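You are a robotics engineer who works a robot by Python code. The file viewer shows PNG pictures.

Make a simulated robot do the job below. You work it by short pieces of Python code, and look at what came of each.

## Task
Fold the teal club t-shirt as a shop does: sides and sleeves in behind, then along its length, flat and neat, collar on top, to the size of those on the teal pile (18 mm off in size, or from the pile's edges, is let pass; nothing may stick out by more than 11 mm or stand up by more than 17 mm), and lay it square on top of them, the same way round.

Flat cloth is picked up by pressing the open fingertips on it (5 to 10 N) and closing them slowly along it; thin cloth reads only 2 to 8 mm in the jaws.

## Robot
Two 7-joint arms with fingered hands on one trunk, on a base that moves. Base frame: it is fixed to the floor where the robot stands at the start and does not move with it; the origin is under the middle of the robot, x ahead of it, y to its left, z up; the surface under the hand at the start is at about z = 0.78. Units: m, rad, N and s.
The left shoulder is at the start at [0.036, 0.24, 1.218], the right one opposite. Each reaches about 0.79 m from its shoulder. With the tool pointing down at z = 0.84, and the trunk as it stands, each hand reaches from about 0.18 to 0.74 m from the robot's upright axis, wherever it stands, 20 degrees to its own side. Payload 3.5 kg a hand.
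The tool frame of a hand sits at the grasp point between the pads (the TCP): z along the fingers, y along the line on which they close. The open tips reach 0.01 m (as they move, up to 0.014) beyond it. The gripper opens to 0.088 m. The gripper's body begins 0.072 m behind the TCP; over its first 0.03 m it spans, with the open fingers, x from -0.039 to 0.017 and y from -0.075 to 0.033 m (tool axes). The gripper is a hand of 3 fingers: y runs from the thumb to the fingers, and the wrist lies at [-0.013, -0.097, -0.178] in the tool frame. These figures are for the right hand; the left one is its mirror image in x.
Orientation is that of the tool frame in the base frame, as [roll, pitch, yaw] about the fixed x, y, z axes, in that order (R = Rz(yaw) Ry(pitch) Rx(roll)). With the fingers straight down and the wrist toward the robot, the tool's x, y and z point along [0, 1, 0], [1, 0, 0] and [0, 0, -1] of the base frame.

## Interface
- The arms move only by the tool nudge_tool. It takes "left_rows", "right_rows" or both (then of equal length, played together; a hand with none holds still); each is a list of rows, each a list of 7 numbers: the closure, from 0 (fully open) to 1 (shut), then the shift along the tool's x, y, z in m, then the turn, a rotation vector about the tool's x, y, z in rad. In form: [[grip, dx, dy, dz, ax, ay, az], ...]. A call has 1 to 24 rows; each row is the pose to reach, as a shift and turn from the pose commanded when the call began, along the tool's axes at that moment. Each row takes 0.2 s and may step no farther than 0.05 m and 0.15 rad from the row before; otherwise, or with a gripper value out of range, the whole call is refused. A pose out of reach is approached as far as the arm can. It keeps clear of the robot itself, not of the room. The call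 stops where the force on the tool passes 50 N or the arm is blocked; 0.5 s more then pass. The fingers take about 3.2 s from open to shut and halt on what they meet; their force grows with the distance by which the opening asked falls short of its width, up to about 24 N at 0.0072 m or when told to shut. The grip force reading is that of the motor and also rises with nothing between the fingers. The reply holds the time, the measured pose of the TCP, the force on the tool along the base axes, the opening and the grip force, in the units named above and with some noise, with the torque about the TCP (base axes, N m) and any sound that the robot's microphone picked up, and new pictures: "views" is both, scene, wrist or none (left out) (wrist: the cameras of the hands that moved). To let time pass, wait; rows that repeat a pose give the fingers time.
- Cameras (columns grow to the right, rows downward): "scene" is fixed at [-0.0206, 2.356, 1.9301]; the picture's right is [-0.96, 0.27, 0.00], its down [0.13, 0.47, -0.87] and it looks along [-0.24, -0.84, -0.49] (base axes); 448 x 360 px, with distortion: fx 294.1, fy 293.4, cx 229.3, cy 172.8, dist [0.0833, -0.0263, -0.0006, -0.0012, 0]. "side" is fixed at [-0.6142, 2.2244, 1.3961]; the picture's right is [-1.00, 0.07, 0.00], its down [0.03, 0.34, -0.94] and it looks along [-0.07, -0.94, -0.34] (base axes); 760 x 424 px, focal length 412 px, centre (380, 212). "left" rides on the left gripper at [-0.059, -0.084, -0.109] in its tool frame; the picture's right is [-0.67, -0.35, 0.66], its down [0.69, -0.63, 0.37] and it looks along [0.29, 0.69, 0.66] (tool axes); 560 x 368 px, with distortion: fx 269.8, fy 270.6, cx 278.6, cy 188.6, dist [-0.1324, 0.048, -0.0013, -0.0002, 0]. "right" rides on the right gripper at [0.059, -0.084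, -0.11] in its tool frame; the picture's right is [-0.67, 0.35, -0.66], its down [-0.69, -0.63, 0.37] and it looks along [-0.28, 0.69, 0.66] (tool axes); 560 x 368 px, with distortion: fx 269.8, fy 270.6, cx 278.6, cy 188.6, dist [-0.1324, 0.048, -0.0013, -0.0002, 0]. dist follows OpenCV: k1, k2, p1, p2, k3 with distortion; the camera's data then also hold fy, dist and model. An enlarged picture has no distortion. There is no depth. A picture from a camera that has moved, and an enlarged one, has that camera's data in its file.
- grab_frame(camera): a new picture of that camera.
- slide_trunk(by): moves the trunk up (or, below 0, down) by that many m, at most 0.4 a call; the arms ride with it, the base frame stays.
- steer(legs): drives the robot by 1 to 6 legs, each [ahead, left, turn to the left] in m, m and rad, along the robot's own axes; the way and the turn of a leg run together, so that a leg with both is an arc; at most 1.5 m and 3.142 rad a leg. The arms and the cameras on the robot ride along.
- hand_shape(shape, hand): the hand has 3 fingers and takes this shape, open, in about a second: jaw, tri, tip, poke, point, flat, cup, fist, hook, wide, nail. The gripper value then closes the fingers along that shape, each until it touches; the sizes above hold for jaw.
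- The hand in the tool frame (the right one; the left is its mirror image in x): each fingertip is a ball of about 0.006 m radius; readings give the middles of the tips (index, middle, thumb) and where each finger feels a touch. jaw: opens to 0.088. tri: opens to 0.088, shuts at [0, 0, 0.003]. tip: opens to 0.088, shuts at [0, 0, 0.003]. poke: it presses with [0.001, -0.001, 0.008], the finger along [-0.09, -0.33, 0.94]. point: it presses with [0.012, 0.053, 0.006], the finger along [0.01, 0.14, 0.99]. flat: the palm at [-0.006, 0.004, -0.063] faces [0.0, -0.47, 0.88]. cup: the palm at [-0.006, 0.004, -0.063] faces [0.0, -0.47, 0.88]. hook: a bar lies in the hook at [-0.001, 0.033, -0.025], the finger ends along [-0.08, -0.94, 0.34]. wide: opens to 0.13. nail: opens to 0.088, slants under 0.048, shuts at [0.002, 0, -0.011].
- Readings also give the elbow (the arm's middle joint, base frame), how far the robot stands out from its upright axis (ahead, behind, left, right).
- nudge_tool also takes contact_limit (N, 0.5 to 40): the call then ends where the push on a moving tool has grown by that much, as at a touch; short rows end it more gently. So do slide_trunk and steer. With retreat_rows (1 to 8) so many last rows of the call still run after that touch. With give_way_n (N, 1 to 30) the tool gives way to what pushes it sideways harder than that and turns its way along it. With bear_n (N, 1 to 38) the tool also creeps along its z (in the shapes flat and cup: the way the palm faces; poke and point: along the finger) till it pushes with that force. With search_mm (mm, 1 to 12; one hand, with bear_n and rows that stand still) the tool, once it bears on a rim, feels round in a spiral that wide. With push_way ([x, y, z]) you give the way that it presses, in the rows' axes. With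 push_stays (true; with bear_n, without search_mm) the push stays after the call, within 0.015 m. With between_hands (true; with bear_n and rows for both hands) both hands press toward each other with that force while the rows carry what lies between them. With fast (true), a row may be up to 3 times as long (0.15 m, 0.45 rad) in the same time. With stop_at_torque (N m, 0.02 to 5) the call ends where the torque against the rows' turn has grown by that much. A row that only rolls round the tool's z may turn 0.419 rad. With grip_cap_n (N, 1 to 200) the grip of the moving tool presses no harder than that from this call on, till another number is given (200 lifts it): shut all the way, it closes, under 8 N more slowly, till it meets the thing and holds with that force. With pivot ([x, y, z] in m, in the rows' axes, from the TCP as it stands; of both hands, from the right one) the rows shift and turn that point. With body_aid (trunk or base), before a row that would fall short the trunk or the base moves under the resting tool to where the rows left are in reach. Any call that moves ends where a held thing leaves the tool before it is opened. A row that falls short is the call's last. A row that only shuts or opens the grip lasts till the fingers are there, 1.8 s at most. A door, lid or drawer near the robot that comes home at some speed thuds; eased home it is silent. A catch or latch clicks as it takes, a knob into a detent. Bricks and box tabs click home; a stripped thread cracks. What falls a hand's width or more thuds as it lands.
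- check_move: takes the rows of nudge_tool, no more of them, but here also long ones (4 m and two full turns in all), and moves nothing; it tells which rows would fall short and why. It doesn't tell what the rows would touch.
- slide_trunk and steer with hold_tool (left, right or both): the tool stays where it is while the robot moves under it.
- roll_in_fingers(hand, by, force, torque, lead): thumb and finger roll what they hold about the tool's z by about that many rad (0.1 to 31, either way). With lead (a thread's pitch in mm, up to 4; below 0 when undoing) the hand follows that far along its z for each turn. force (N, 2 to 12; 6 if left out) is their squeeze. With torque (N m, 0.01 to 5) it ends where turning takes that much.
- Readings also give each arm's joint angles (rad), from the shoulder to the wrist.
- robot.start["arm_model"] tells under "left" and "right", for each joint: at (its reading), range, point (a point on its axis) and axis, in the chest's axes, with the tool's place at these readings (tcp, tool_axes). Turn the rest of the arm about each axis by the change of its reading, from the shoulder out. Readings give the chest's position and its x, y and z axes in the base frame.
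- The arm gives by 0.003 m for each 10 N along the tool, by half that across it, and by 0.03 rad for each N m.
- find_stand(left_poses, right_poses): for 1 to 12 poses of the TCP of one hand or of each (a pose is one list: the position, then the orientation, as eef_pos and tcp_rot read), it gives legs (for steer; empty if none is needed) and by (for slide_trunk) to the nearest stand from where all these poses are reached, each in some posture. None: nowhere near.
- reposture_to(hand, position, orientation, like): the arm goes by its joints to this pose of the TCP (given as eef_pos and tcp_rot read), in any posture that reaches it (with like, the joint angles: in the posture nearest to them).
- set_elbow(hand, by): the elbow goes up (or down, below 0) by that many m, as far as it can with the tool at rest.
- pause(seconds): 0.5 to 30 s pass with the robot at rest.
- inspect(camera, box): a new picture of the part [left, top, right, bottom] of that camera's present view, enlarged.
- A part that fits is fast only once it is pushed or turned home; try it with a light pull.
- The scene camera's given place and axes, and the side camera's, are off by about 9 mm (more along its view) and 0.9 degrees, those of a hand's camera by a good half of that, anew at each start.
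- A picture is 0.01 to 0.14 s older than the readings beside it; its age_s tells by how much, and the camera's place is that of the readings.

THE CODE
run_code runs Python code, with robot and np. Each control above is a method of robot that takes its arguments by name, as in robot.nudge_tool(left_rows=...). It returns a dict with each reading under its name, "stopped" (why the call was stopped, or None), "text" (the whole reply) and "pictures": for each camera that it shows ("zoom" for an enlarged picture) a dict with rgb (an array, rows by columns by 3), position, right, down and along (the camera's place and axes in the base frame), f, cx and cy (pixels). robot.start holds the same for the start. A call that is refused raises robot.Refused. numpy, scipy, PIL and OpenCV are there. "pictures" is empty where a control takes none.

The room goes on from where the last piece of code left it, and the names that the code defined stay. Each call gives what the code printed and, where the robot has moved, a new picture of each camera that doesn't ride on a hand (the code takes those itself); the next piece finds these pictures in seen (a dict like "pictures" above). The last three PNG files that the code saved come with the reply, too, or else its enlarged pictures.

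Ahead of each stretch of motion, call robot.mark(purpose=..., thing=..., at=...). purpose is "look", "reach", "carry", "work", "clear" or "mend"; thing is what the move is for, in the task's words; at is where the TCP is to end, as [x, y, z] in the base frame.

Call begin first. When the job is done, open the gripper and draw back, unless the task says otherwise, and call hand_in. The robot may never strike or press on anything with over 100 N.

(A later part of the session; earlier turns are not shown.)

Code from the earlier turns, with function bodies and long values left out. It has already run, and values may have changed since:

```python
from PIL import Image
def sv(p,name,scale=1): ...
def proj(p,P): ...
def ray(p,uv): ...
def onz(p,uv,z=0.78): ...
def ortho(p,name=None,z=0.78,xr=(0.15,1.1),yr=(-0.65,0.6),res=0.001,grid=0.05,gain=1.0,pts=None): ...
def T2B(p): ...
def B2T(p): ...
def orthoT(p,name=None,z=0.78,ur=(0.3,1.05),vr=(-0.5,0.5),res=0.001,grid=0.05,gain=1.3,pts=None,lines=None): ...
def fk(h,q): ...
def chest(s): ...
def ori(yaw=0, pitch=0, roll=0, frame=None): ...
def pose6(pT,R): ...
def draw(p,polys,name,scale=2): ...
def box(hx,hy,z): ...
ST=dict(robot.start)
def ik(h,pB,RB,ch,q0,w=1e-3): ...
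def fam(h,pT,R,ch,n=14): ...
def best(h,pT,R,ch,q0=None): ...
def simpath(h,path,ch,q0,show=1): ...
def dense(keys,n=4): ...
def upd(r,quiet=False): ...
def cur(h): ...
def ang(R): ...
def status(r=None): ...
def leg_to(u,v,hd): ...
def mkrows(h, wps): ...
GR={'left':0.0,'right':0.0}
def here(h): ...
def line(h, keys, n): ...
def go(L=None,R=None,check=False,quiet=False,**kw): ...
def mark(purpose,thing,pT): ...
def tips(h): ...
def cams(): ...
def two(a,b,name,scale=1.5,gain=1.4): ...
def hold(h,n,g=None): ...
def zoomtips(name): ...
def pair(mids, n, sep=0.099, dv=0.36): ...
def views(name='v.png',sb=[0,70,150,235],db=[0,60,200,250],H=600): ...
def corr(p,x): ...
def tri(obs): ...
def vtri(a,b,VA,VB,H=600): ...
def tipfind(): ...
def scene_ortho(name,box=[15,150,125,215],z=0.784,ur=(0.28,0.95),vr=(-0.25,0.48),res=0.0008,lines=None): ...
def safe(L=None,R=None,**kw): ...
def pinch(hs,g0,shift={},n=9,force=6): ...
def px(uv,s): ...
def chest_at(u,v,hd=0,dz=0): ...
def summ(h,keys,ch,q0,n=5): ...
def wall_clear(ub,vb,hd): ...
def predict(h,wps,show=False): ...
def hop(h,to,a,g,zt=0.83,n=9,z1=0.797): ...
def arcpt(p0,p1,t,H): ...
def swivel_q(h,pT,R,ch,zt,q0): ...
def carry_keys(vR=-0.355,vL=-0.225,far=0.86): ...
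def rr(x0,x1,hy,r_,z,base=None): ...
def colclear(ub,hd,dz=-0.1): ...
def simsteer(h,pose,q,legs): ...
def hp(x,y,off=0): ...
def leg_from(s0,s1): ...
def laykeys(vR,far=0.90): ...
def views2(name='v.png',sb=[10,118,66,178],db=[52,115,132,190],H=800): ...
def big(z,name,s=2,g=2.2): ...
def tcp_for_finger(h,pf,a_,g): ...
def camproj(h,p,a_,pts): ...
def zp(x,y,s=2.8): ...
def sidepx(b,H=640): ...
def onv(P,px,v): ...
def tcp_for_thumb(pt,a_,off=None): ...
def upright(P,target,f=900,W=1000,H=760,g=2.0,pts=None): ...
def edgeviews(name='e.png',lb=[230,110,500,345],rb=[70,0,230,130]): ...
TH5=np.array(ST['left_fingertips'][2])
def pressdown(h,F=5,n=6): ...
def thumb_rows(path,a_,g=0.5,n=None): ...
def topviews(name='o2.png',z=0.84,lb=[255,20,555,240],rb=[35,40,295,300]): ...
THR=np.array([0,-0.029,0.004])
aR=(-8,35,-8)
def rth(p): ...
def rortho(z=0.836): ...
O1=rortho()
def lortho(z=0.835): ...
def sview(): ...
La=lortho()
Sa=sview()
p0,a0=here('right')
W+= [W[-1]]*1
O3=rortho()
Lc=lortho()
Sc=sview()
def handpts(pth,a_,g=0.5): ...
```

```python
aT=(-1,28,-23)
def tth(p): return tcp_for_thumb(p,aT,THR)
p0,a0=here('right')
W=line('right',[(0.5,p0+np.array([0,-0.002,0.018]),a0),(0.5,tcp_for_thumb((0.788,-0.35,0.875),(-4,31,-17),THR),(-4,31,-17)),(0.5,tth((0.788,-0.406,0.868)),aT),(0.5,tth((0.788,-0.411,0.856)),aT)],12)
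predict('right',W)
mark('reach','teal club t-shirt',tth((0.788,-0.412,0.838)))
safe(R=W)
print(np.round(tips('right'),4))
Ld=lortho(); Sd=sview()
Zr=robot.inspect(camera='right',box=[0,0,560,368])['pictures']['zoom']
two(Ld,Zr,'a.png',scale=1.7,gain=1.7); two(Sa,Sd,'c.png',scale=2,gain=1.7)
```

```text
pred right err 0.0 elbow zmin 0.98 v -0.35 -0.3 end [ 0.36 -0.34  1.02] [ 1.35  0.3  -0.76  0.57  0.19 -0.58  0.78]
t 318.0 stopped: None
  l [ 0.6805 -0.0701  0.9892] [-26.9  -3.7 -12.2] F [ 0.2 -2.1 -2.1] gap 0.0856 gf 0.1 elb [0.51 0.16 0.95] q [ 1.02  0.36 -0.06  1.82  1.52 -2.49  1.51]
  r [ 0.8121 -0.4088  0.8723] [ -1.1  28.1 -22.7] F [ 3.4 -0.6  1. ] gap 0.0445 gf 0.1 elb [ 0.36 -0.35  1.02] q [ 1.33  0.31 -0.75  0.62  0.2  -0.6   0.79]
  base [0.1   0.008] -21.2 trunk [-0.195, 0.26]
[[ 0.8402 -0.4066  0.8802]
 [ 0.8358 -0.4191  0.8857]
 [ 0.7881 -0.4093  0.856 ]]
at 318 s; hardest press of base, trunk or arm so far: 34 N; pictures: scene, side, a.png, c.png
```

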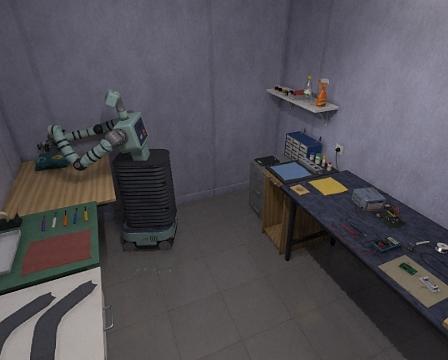

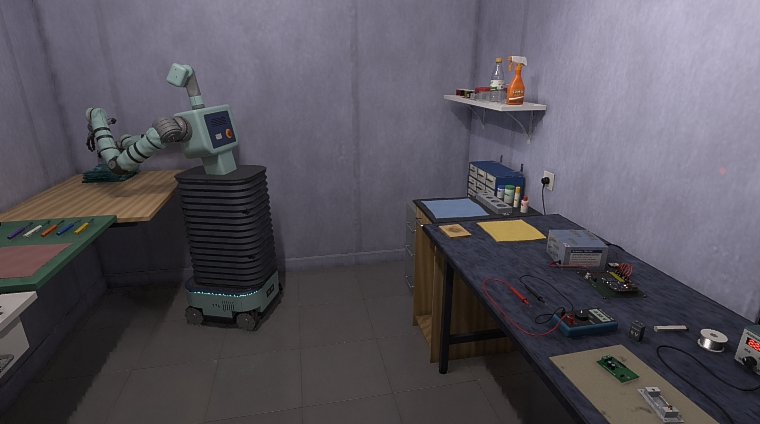

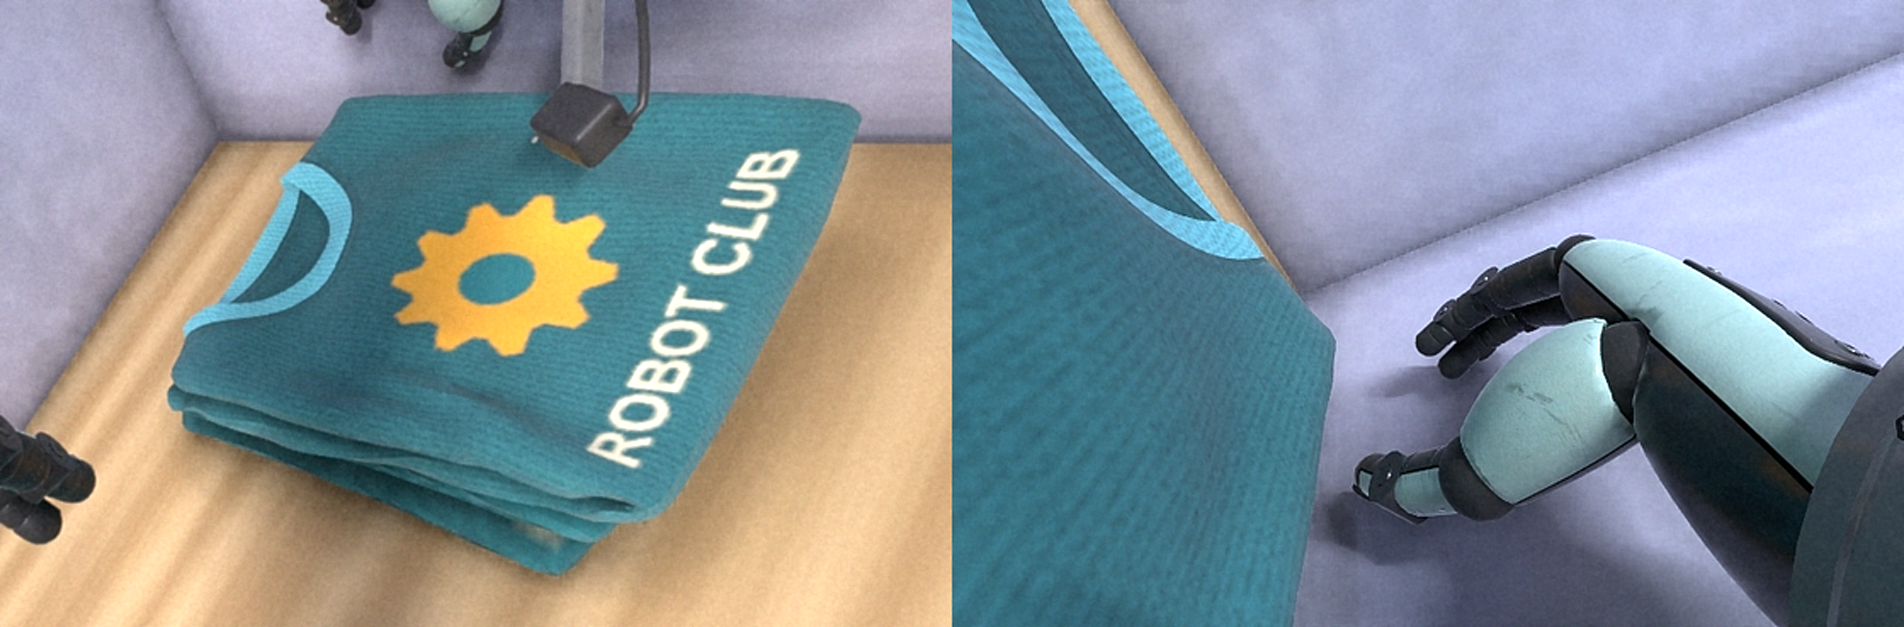

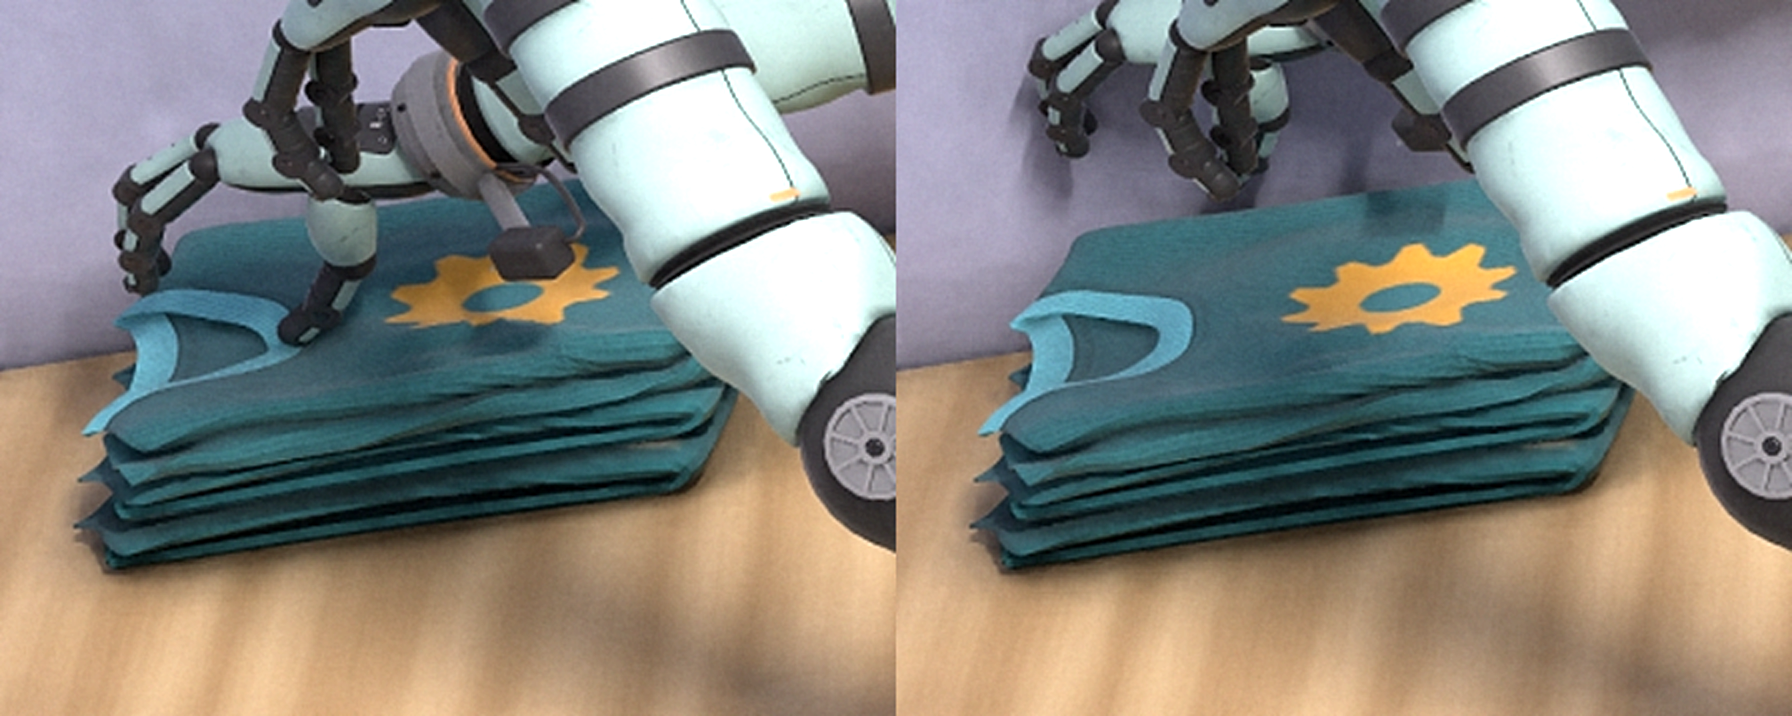

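```python
mark('work','teal club t-shirt',tth((0.788,-0.398,0.837)))
p0,a0=here('right')
W=line('right',[(0.5,p0+np.array([0,-0.002,-0.010]),a0),(0.5,p0+np.array([0,-0.002,-0.0185]),a0)],3)
q1=p0+np.array([0,-0.002,-0.0185])
W+=[(0.5,q1+np.array([0,d,0]),a0) for d in (0.003,0.0065,0.010,0.0135,0.0135)]
safe(R=W)
print(np.round(tips('right'),4))
Le=lortho(); Se=sview()
Zr=robot.inspect(camera='right',box=[0,0,560,368])['pictures']['zoom']
two(Ld,Le,'a.png',scale=1.7,gain=1.7); two(Sd,Se,'c.png',scale=2,gain=1.7); Image.fromarray(np.clip(Zr['rgb']*1.6,0,255).astype(np.uint8)).save('d.png')
```

```text
t 319.8 stopped: None
  l [ 0.6805 -0.0701  0.9892] [-26.9  -3.7 -12.2] F [ 0.3 -2.2 -2.1] gap 0.0856 gf 0.1 elb [0.51 0.16 0.95] q [ 1.02  0.36 -0.06  1.82  1.52 -2.49  1.51]
  r [ 0.8121 -0.3975  0.8534] [ -1.1  28.  -22.7] F [ 3.9 -0.9  2.1] gap 0.0445 gf 0.0 elb [ 0.36 -0.33  1.01] q [ 1.32  0.27 -0.75  0.56  0.1  -0.57  0.84]
  base [0.1   0.008] -21.2 trunk [-0.195, 0.26]
[[ 0.8402 -0.3953  0.8612]
 [ 0.8359 -0.4078  0.8667]
 [ 0.788  -0.398   0.8371]]
at 320 s; hardest press of base, trunk or arm so far: 34 N; pictures: scene, side, a.png, c.png, d.png
```

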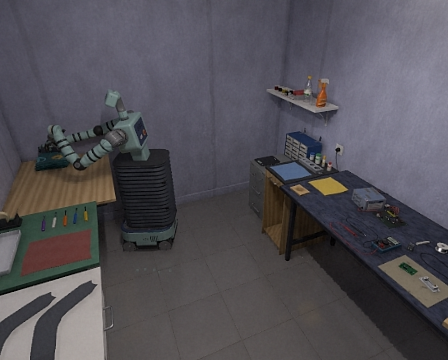

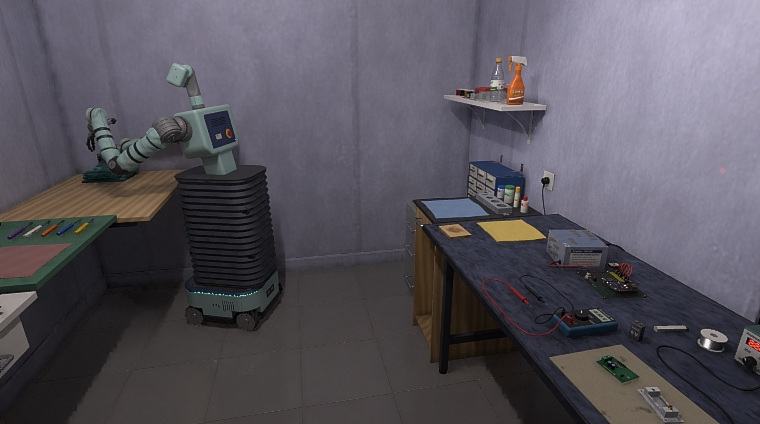

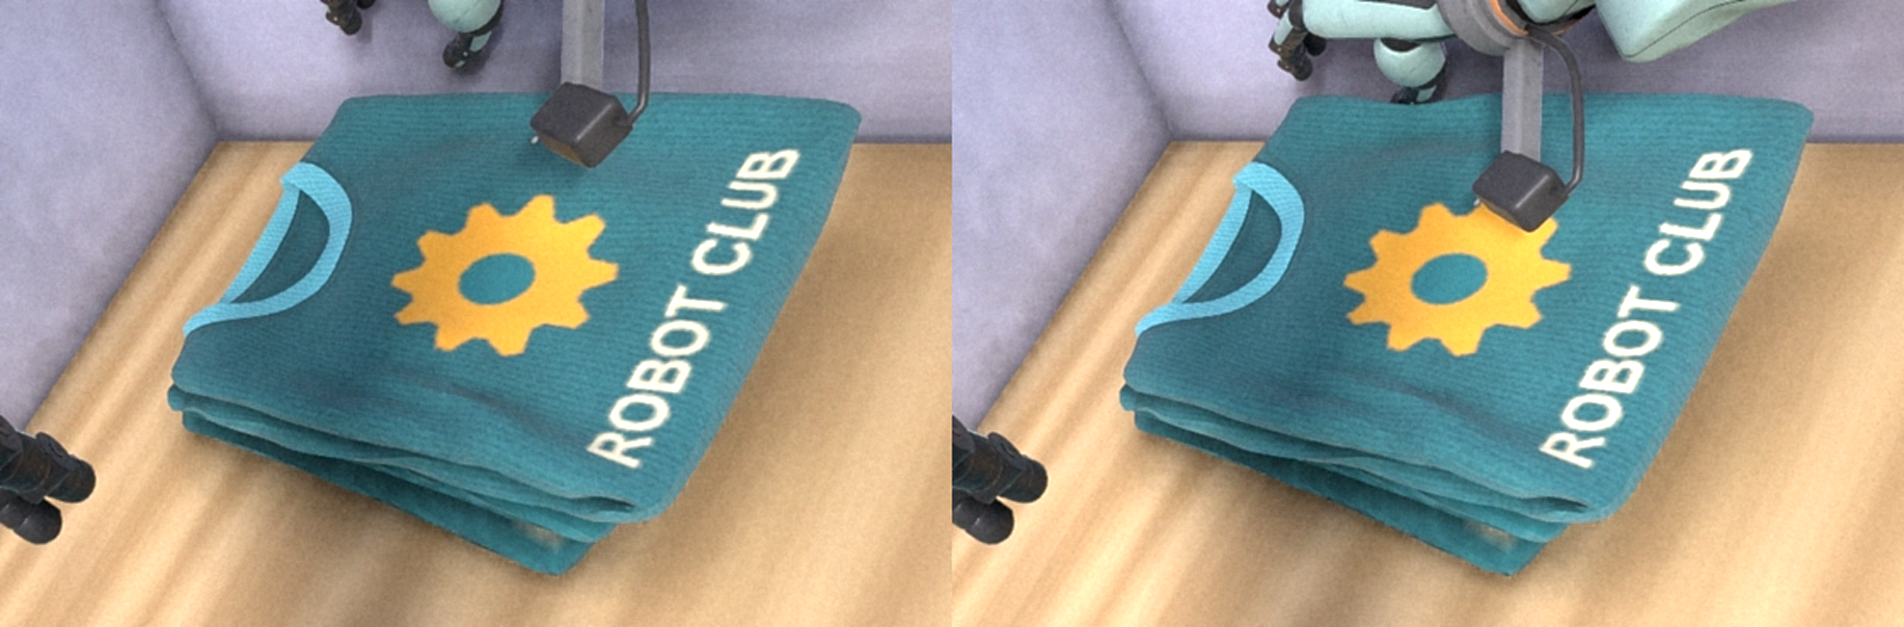

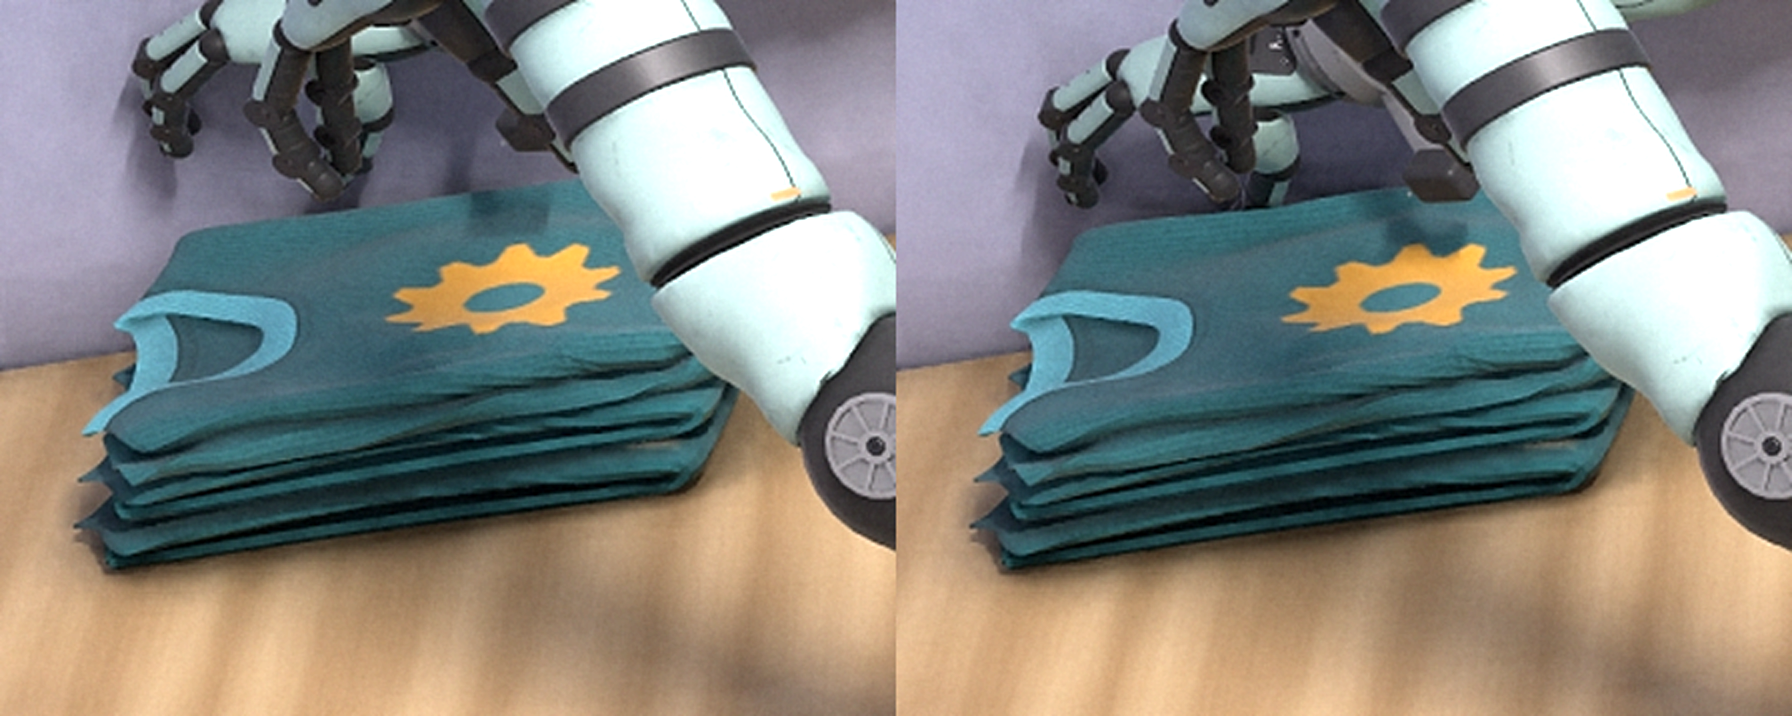

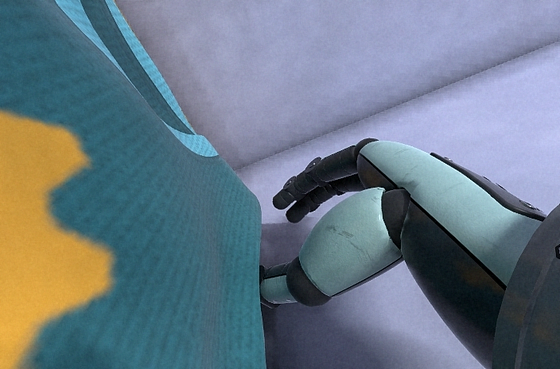

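```python
PARKR=(np.array([0.602,-0.294,0.998]),(-12,2.5,-8))
p0,a0=here('right')
W=line('right',[(0.5,p0+np.array([0,-0.007,0.006]),a0),(0.5,p0+np.array([-0.003,-0.004,0.035]),a0),(0.3,(0.74,-0.35,0.955),(-6,19,-17)),(0.0,PARKR[0],PARKR[1])],16)
predict('right',W)
mark('clear','teal club t-shirt',PARKR[0])
safe(R=W)
ZL2,ZR2=topviews()
```

```text
pred right err 0.0 elbow zmin 0.96 v -0.38 -0.34 end [ 0.33 -0.34  0.96] [ 1.1   0.22 -0.23  1.79  1.19 -2.56  1.36]
t 321.2 stopped: stopped in row 5 (right hand): the arm was blocked (forearm on something outside); the commanded pose is now the measured one
  l [ 0.6805 -0.0695  0.9892] [-26.9  -3.7 -12.2] F [-1.5 -0.5  0.3] gap 0.0856 gf 0.1 elb [0.51 0.16 0.95] q [ 1.02  0.36 -0.06  1.82  1.52 -2.49  1.51]
  r [ 0.7995 -0.3919  0.9081] [ -1.1  27.2 -22.4] F [ 2.6 -0.6  1.4] gap 0.0502 gf 0.0 elb [ 0.35 -0.37  1.01] q [ 1.3   0.39 -0.74  0.89  0.33 -0.84  0.8 ]
  base [0.1   0.008] -21.2 trunk [-0.195, 0.26]
Traceback (most recent call last):
  File "code157", line 6, in <module>
    safe(R=W)
    ~~~~^^^^^
  File "code34", line 7, in safe
    if r['stopped'] and not kw.get('contact_limit'): raise RuntimeError(r['stopped'])
                                                     ^^^^^^^^^^^^^^^^^^^^^^^^^^^^^^^^
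RuntimeError: stopped in row 5 (right hand): the arm was blocked (forearm on something outside); the commanded pose is now the measured one
at 321 s; hardest press of base, trunk or arm so far: 34 N; pictures: scene, side
```

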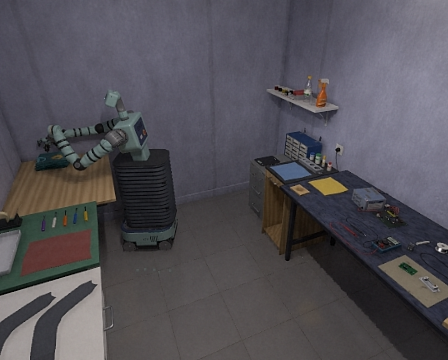

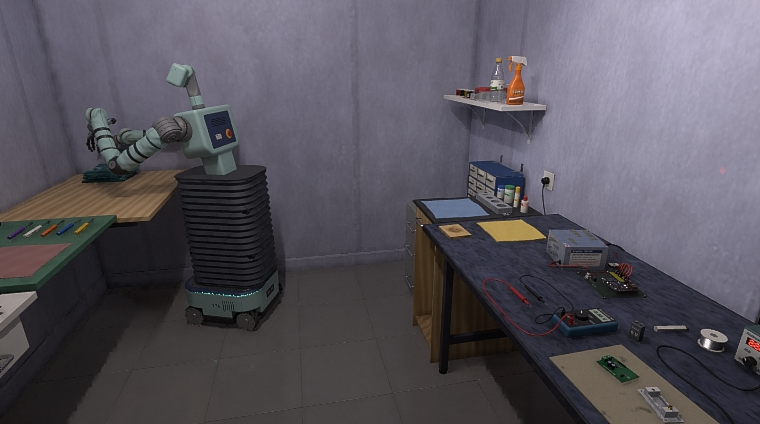

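```python
GR['right']=0.43
print(ST['text'][:1500])
for keys in ([(0.4,(0.80,-0.33,0.925),(-6,26,-17)),(0.25,(0.74,-0.285,0.96),(-10,18,-11)),(0.0,PARKR[0],PARKR[1])],
             [(0.4,(0.80,-0.31,0.92),(-8,26,-15)),(0.25,(0.74,-0.27,0.95),(-12,18,-10)),(0.0,PARKR[0],PARKR[1])]):
    W=line('right',keys,16); E=predict('right',W); print(E[:,1].round(3))
```

```text
time_s: 321.2
left_eef_pos: [0.6839, 0.014, 0.9892]
left_tcp_rot: [-3.075, 0.213, 1.237]
left_ft_force: [-1.4, -0.7, 0.3]
left_torque: [0.04, 0.05, -0.25]
left_finger_gap: 0.0856
left_finger_force: 0.1
left_shape: jaw
left_fingertips: [[-0.005, 0.0493, 0.0021], [0.0084, 0.0489, 0.003], [-0.0009, -0.0503, 0.0007]]
left_joint angles: [1.021, 0.356, -0.059, 1.815, 1.517, -2.494, 1.51]
left_elbow: [0.489, 0.222, 0.948]
right_eef_pos: [0.8413, -0.2915, 0.9081]
right_tcp_rot: [2.634, 0.346, 1.488]
right_ft_force: [2.7, -0.3, 1.4]
right_torque: [0.09, 0.3, -0.29]
right_finger_gap: 0.0502
right_finger_force: 0.0
right_shape: jaw
right_fingertips: [[0.0047, 0.0312, 0.0034], [-0.0089, 0.0305, 0.0032], [-0.0006, -0.0321, 0.0029]]
right_joint angles: [1.3, 0.394, -0.742, 0.887, 0.33, -0.838, 0.798]
right_elbow: [0.391, -0.324, 1.014]
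right joints allow a turn about the tool's z of: [0.873, -0.524]
the right forearm leant on something, up to 19 N
trunk travel left (down, up): [-0.195, 0.26]
robot x, y, heading: [0.0987, 0.0201, -0.248]
stands out: [0.84, 0.26, 0.35, 0.34]
chest position: [0.1275, 0.0143, 1.1163]
chest axes: [[0.9531, -0.2421, -0.1814], [0.246, 0.9693, -0.0008], [0.176, -0.0439, 0.9834]]
hardest press of base, trunk or arm so far: 34 N
stops so far: 2
stopped in row 5 (right hand): the arm was blocked (forearm on something outside); the commanded pose is now the measured one
  pred right err 0.0 elbow zmin 0.95 v -0.36 -0.32 end [ 0.33 -0.32  0.95] [ 1.09  0.14 -0.16  1.79  1.11 -2.58  1.29]
[-0.359 -0.351 -0.343 -0.338 -0.337 -0.339 -0.341 -0.343 -0.346 -0.347
 -0.348 -0.347 -0.345 -0.341 -0.334 -0.32 ]
  pred right err 0.0 elbow zmin 0.94 v -0.36 -0.3 end [ 0.33 -0.3   0.94] [ 1.08  0.07 -0.1   1.79  1.03 -2.59  1.21]
[-0.357 -0.347 -0.338 -0.33  -0.324 -0.325 -0.326 -0.328 -0.331 -0.332
 -0.332 -0.331 -0.328 -0.324 -0.315 -0.301]
at 321 s; hardest press of base, trunk or arm so far: 34 N; pictures: none, as the robot has not moved
```

```python
mark('mend','teal club t-shirt',PARKR[0])
safe(R=W)
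ZL2,ZR2=topviews()
```

```text
t 325.0 stopped: None
  l [ 0.6806 -0.0699  0.9891] [-26.9  -3.7 -12.2] F [ 1.2 -2.1 -1.4] gap 0.0856 gf 0.1 elb [0.51 0.16 0.95] q [ 1.02  0.35 -0.06  1.81  1.51 -2.49  1.5 ]
  r [ 0.6022 -0.2939  0.9976] [-12.1   2.9  -7.8] F [1.5 1.4 0.5] gap 0.0827 gf 0.1 elb [ 0.33 -0.34  0.96] q [ 1.1   0.23 -0.23  1.81  1.2  -2.57  1.37]
  base [0.1   0.008] -21.2 trunk [-0.195, 0.26]
[ 0.597 -0.067  1.114] [ 0.53  -0.204  1.094]
at 325 s; hardest press of base, trunk or arm so far: 34 N; pictures: scene, side, o2.png
```

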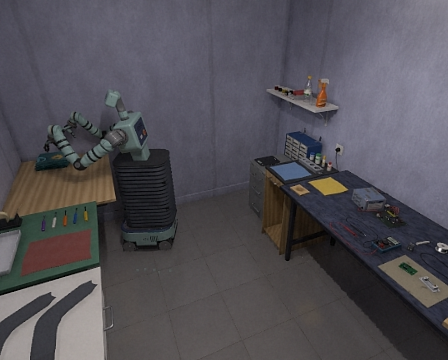

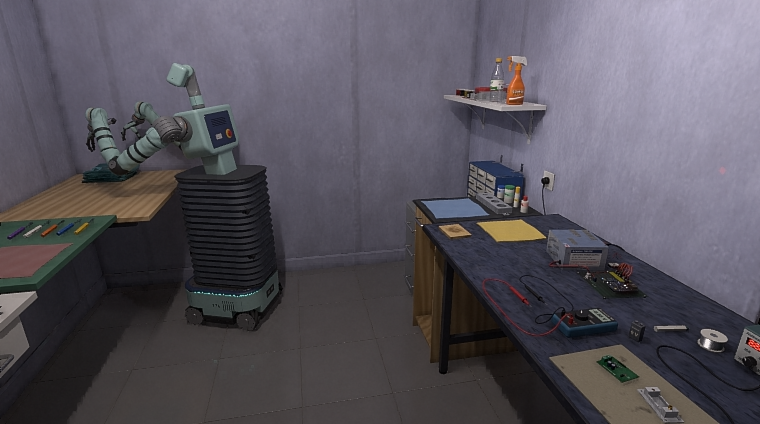

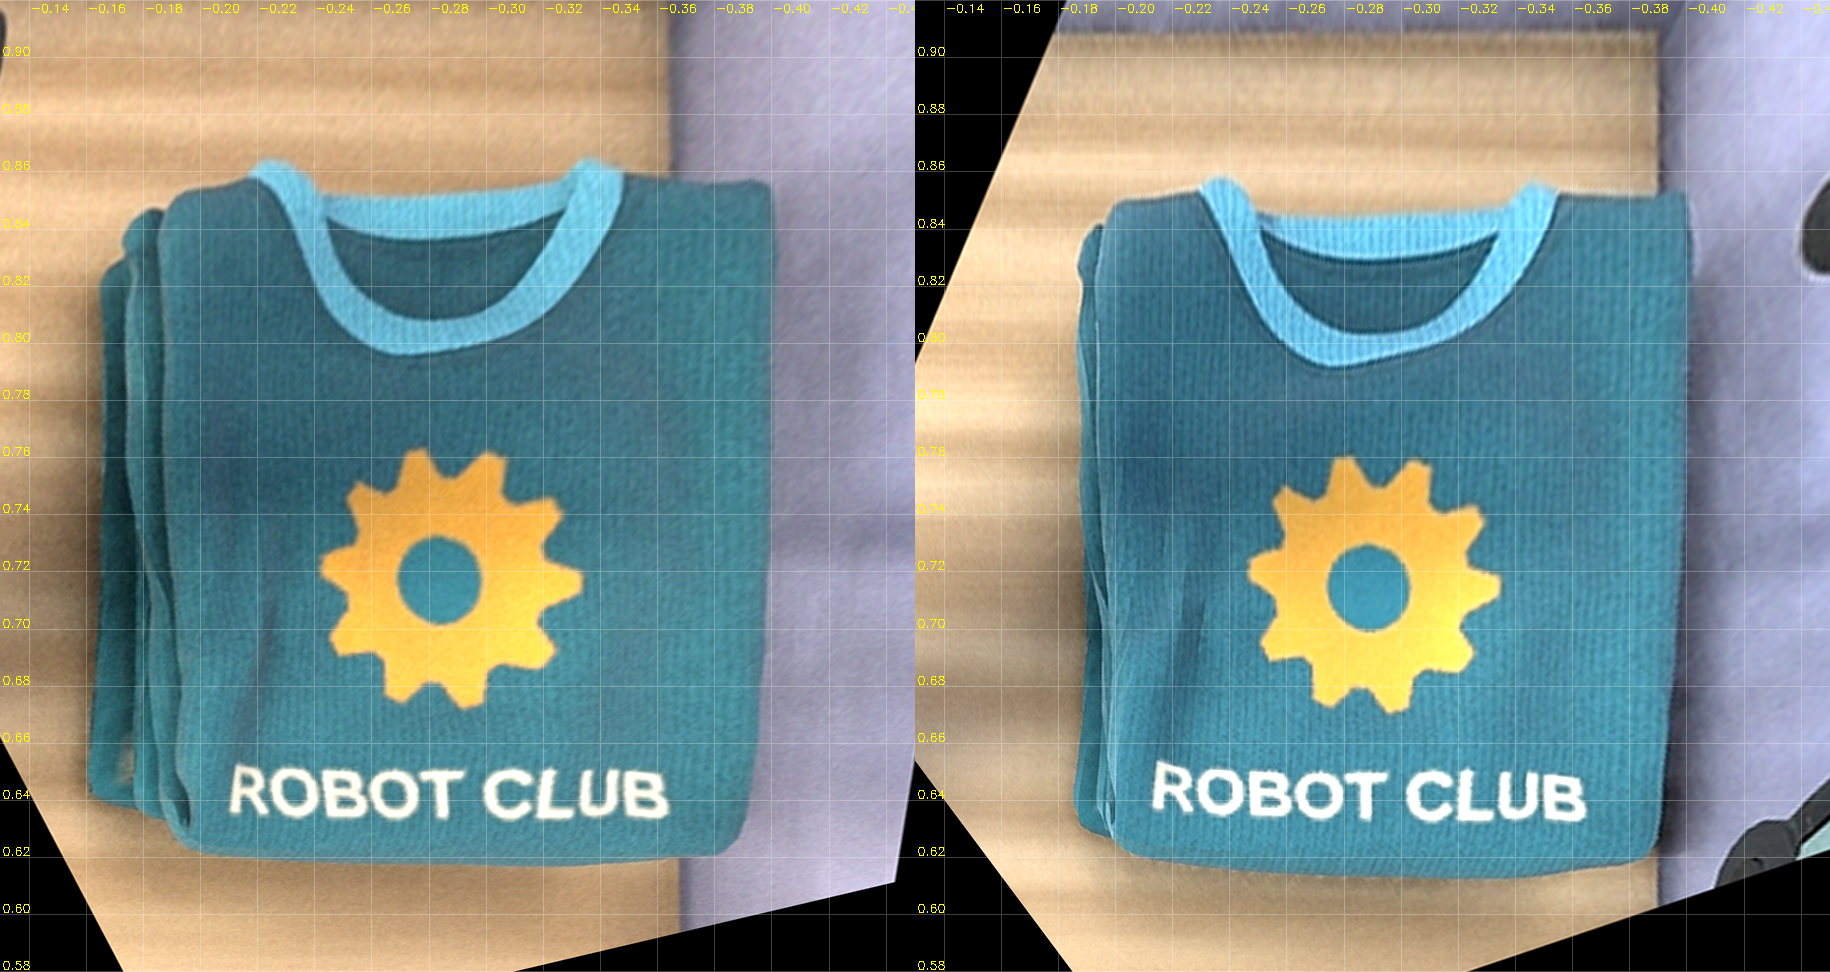

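```python
for aL in [(-32,28,-10),(-35,25,-15),(-30,30,-5)]:
    W=line('left',[(0.35,tcp_for_thumb((0.765,-0.19,0.915),(aL[0],aL[1]-10,aL[2]),TH5),(aL[0],aL[1]-10,aL[2])),(0.5,tcp_for_thumb((0.80,-0.224,0.868),aL,TH5),aL),(0.5,tcp_for_thumb((0.80,-0.224,0.853),aL,TH5),aL)],12)
    E=predict('left',W)
    R_=ori(*aL); tcp=tcp_for_thumb((0.80,-0.224,0.837),aL,TH5)
    print(aL,'cam',(tcp+B2T(R_@np.array([-0.059,-0.084,-0.109]))).round(3),'wrist',(tcp+B2T(R_@np.array([0.013,-0.097,-0.178]))).round(3),'fing',(tcp+B2T(R_@np.array([-0.005,0.028,0.004]))).round(3))
```

```text
pred left err 0.0 elbow zmin 0.95 v 0.1 0.15 end [0.5  0.1  0.96] [ 1.13  0.2  -0.38  0.91  0.47 -0.68  0.61]
(-32, 28, -10) cam [ 0.689 -0.201  0.919] wrist [ 0.701 -0.111  0.962] fing [ 0.839 -0.255  0.865]
  pred left err 0.0 elbow zmin 0.95 v 0.09 0.15 end [0.51 0.09 0.97] [ 1.17  0.18 -0.26  0.82  0.76 -0.69  0.28]
(-35, 25, -15) cam [ 0.699 -0.188  0.927] wrist [ 0.723 -0.098  0.965] fing [ 0.838 -0.258  0.863]
  pred left err 0.0 elbow zmin 0.95 v 0.1 0.15 end [0.5  0.1  0.96] [ 1.14  0.21 -0.49  0.95  0.25 -0.73  0.88]
(-30, 30, -5) cam [ 0.683 -0.214  0.912] wrist [ 0.685 -0.125  0.959] fing [ 0.839 -0.253  0.866]
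at 325 s; hardest press of base, trunk or arm so far: 34 N; pictures: none, as the robot has not moved
```

```python
aL=(-32,28,-10)
def lth(p): return tcp_for_thumb(p,aL,TH5)
W=line('left',[(0.35,tcp_for_thumb((0.765,-0.19,0.915),(aL[0],aL[1]-10,aL[2]),TH5),(aL[0],aL[1]-10,aL[2])),(0.5,lth((0.80,-0.226,0.868)),aL),(0.5,lth((0.80,-0.226,0.855)),aL)],12)
mark('reach','teal club t-shirt',lth((0.80,-0.226,0.838)))
safe(L=W)
print(np.round(tips('left'),4))
def pair(z=0.838):
    A=robot.inspect(camera='left',box=[0,0,560,368])['pictures']['zoom']; B=robot.inspect(camera='right',box=[35,40,295,300])['pictures']['zoom']
    a=orthoT(A,None,z=z,ur=(0.72,0.90),vr=(-0.30,-0.16),res=0.00025,grid=0.01,gain=1.8)
    b=orthoT(B,None,z=0.84,ur=(0.72,0.90),vr=(-0.43,-0.17),res=0.00025,grid=0.01,gain=1.8)
    return np.concatenate([a,b],1)
P0=pair(); Image.fromarray(P0).save('a.png'); S0=sview()
```

```text
t 327.9 stopped: None
  l [ 0.8196 -0.2385  0.8728] [-32.1  27.9 -10. ] F [ 0.3 -1.5  1.3] gap 0.0442 gf 0.0 elb [0.5  0.09 0.96] q [ 1.13  0.19 -0.35  0.94  0.46 -0.71  0.6 ]
  r [ 0.6022 -0.2943  0.9972] [-12.1   2.6  -7.7] F [1.3 1.1 0.5] gap 0.0827 gf 0.1 elb [ 0.33 -0.34  0.96] q [ 1.1   0.22 -0.22  1.81  1.2  -2.57  1.37]
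  base [0.1   0.008] -21.2 trunk [-0.195, 0.26]
[[ 0.8401 -0.2581  0.8841]
 [ 0.8475 -0.2456  0.8818]
 [ 0.799  -0.2262  0.8581]]
at 328 s; hardest press of base, trunk or arm so far: 34 N; pictures: scene, side, a.png
```

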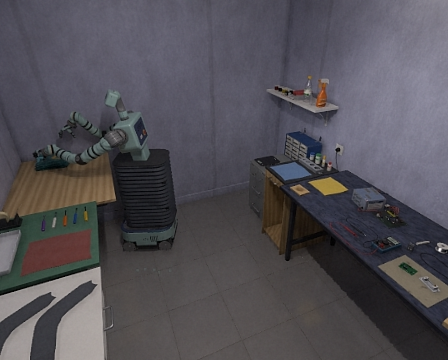

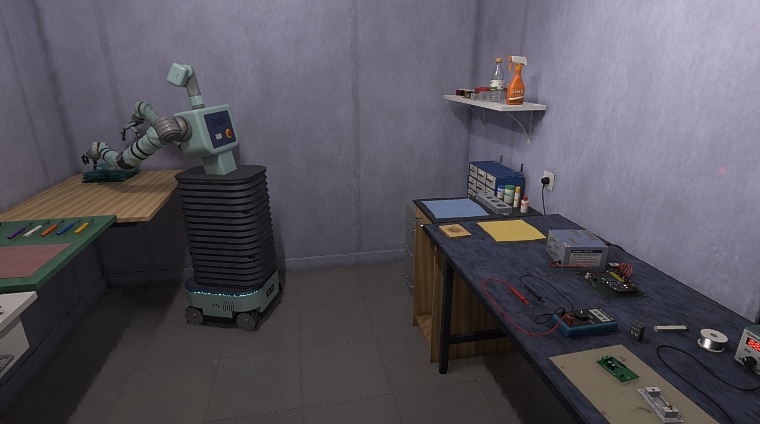

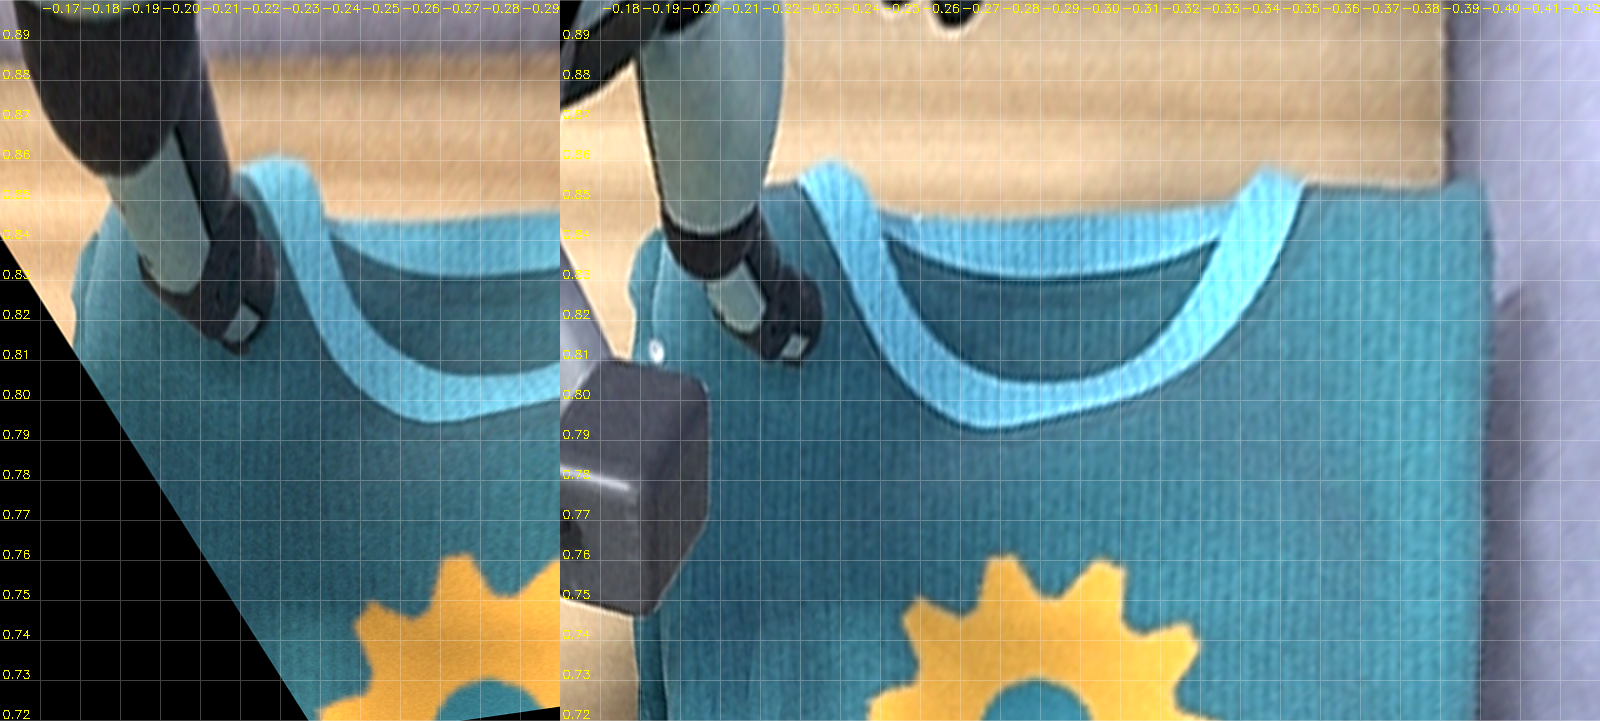

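```python
mark('work','teal club t-shirt',lth((0.80,-0.216,0.838)))
p0,a0=here('left')
W=line('left',[(0.5,p0+np.array([0,0,-0.0205]),a0)],4); W+=[W[-1]]*2
safe(L=W)
print(np.round(tips('left'),4)); print([l for l in ST['text'].split('\n') if 'touch' in l or 'mean' in l])
P1=pair(); Image.fromarray(P1).save('a.png'); S1=sview(); two(S0,S1,'c.png',scale=2,gain=1.7)
```

```text
t 329.2 stopped: None
  l [ 0.8192 -0.2387  0.8528] [-32.1  27.8 -10. ] F [1.6 1.5 1.8] gap 0.0438 gf 0.2 elb [0.5  0.09 0.96] q [ 1.12  0.17 -0.36  0.88  0.44 -0.64  0.58]
  r [ 0.602  -0.2941  0.9972] [-12.1   2.6  -7.7] F [1.3 1.1 0.5] gap 0.0827 gf 0.1 elb [ 0.33 -0.34  0.96] q [ 1.1   0.22 -0.22  1.8   1.2  -2.57  1.37]
  base [0.1   0.008] -21.2 trunk [-0.195, 0.26]
[[ 0.8397 -0.2583  0.864 ]
 [ 0.8471 -0.2458  0.8617]
 [ 0.7985 -0.2265  0.8382]]
['left_mean force: [0.71, 1.71, 1.74]', 'right_mean force: [1.18, 1.31, 0.5]']
at 329 s; hardest press of base, trunk or arm so far: 34 N; pictures: scene, side, a.png, c.png
```

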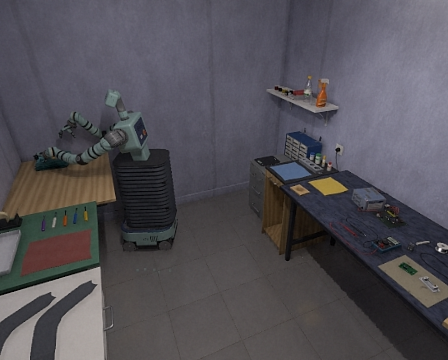

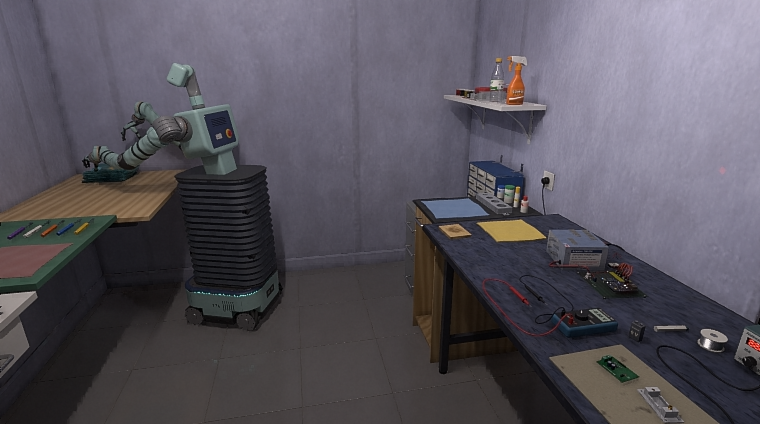

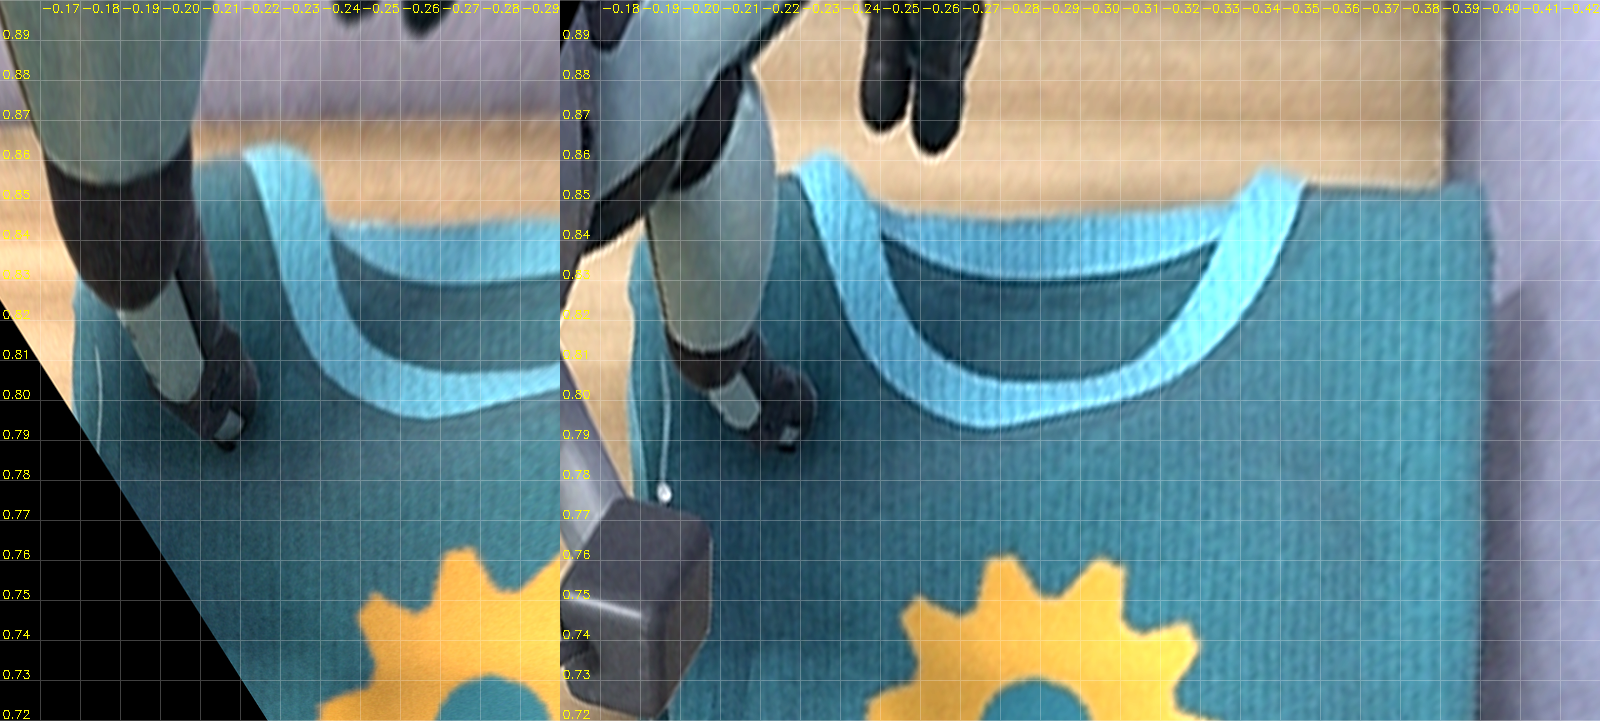

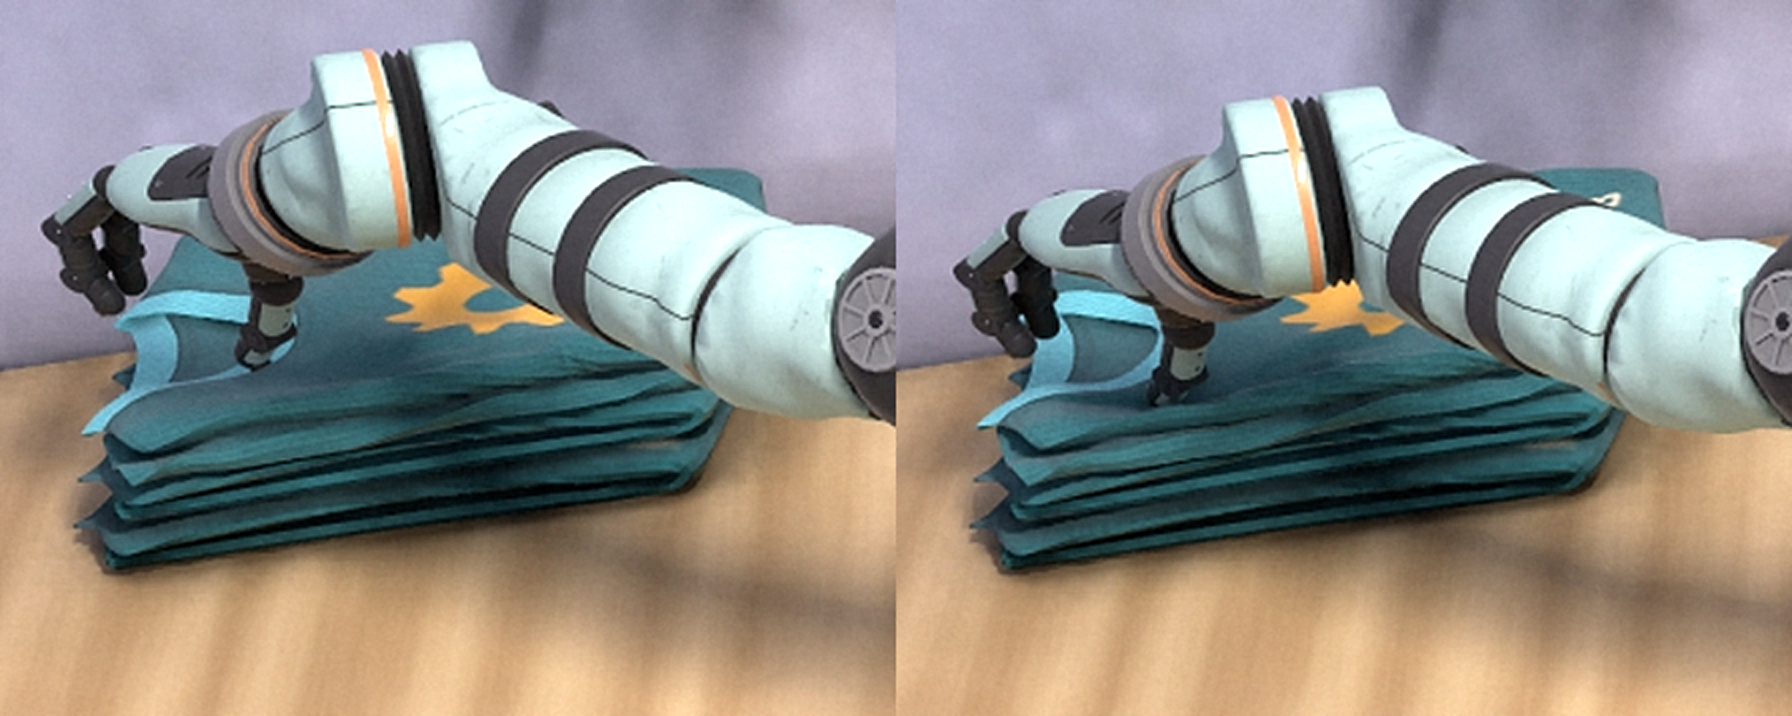

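```python
p0,a0=here('left')
W=[(0.5,p0+np.array([0,d,z_]),a0) for d,z_ in ((0,-0.0015),(0.002,-0.0015),(0.0045,-0.0015),(0.007,-0.0015),(0.007,-0.0015),(0.007,-0.0015))]
safe(L=W)
print(np.round(tips('left'),4)); print([l for l in ST['text'].split('\n') if 'touch' in l or 'mean' in l])
P2=pair(); Image.fromarray(np.concatenate([P1,P2],0)).save('a.png'); S2=sview(); two(S1,S2,'c.png',scale=2,gain=1.7)
```

```text
t 330.6 stopped: None
  l [ 0.8196 -0.233   0.8521] [-32.   27.9 -10. ] F [ 1.1 -4.4  3.5] gap 0.0438 gf 0.1 elb [0.5  0.1  0.95] q [ 1.1   0.19 -0.36  0.91  0.45 -0.65  0.58]
  r [ 0.6019 -0.2946  0.9972] [-12.1   2.6  -7.7] F [1.3 1.1 0.5] gap 0.0827 gf 0.1 elb [ 0.33 -0.34  0.96] q [ 1.1   0.22 -0.22  1.8   1.2  -2.57  1.37]
  base [0.1   0.008] -21.2 trunk [-0.195, 0.26]
[[ 0.8401 -0.2526  0.8634]
 [ 0.8475 -0.2401  0.8611]
 [ 0.7993 -0.2214  0.8369]]
['left_mean force: [0.84, -3.23, 3.11]', 'right_mean force: [1.2, 1.33, 0.49]']
at 331 s; hardest press of base, trunk or arm so far: 34 N; pictures: scene, side, a.png, c.png
```

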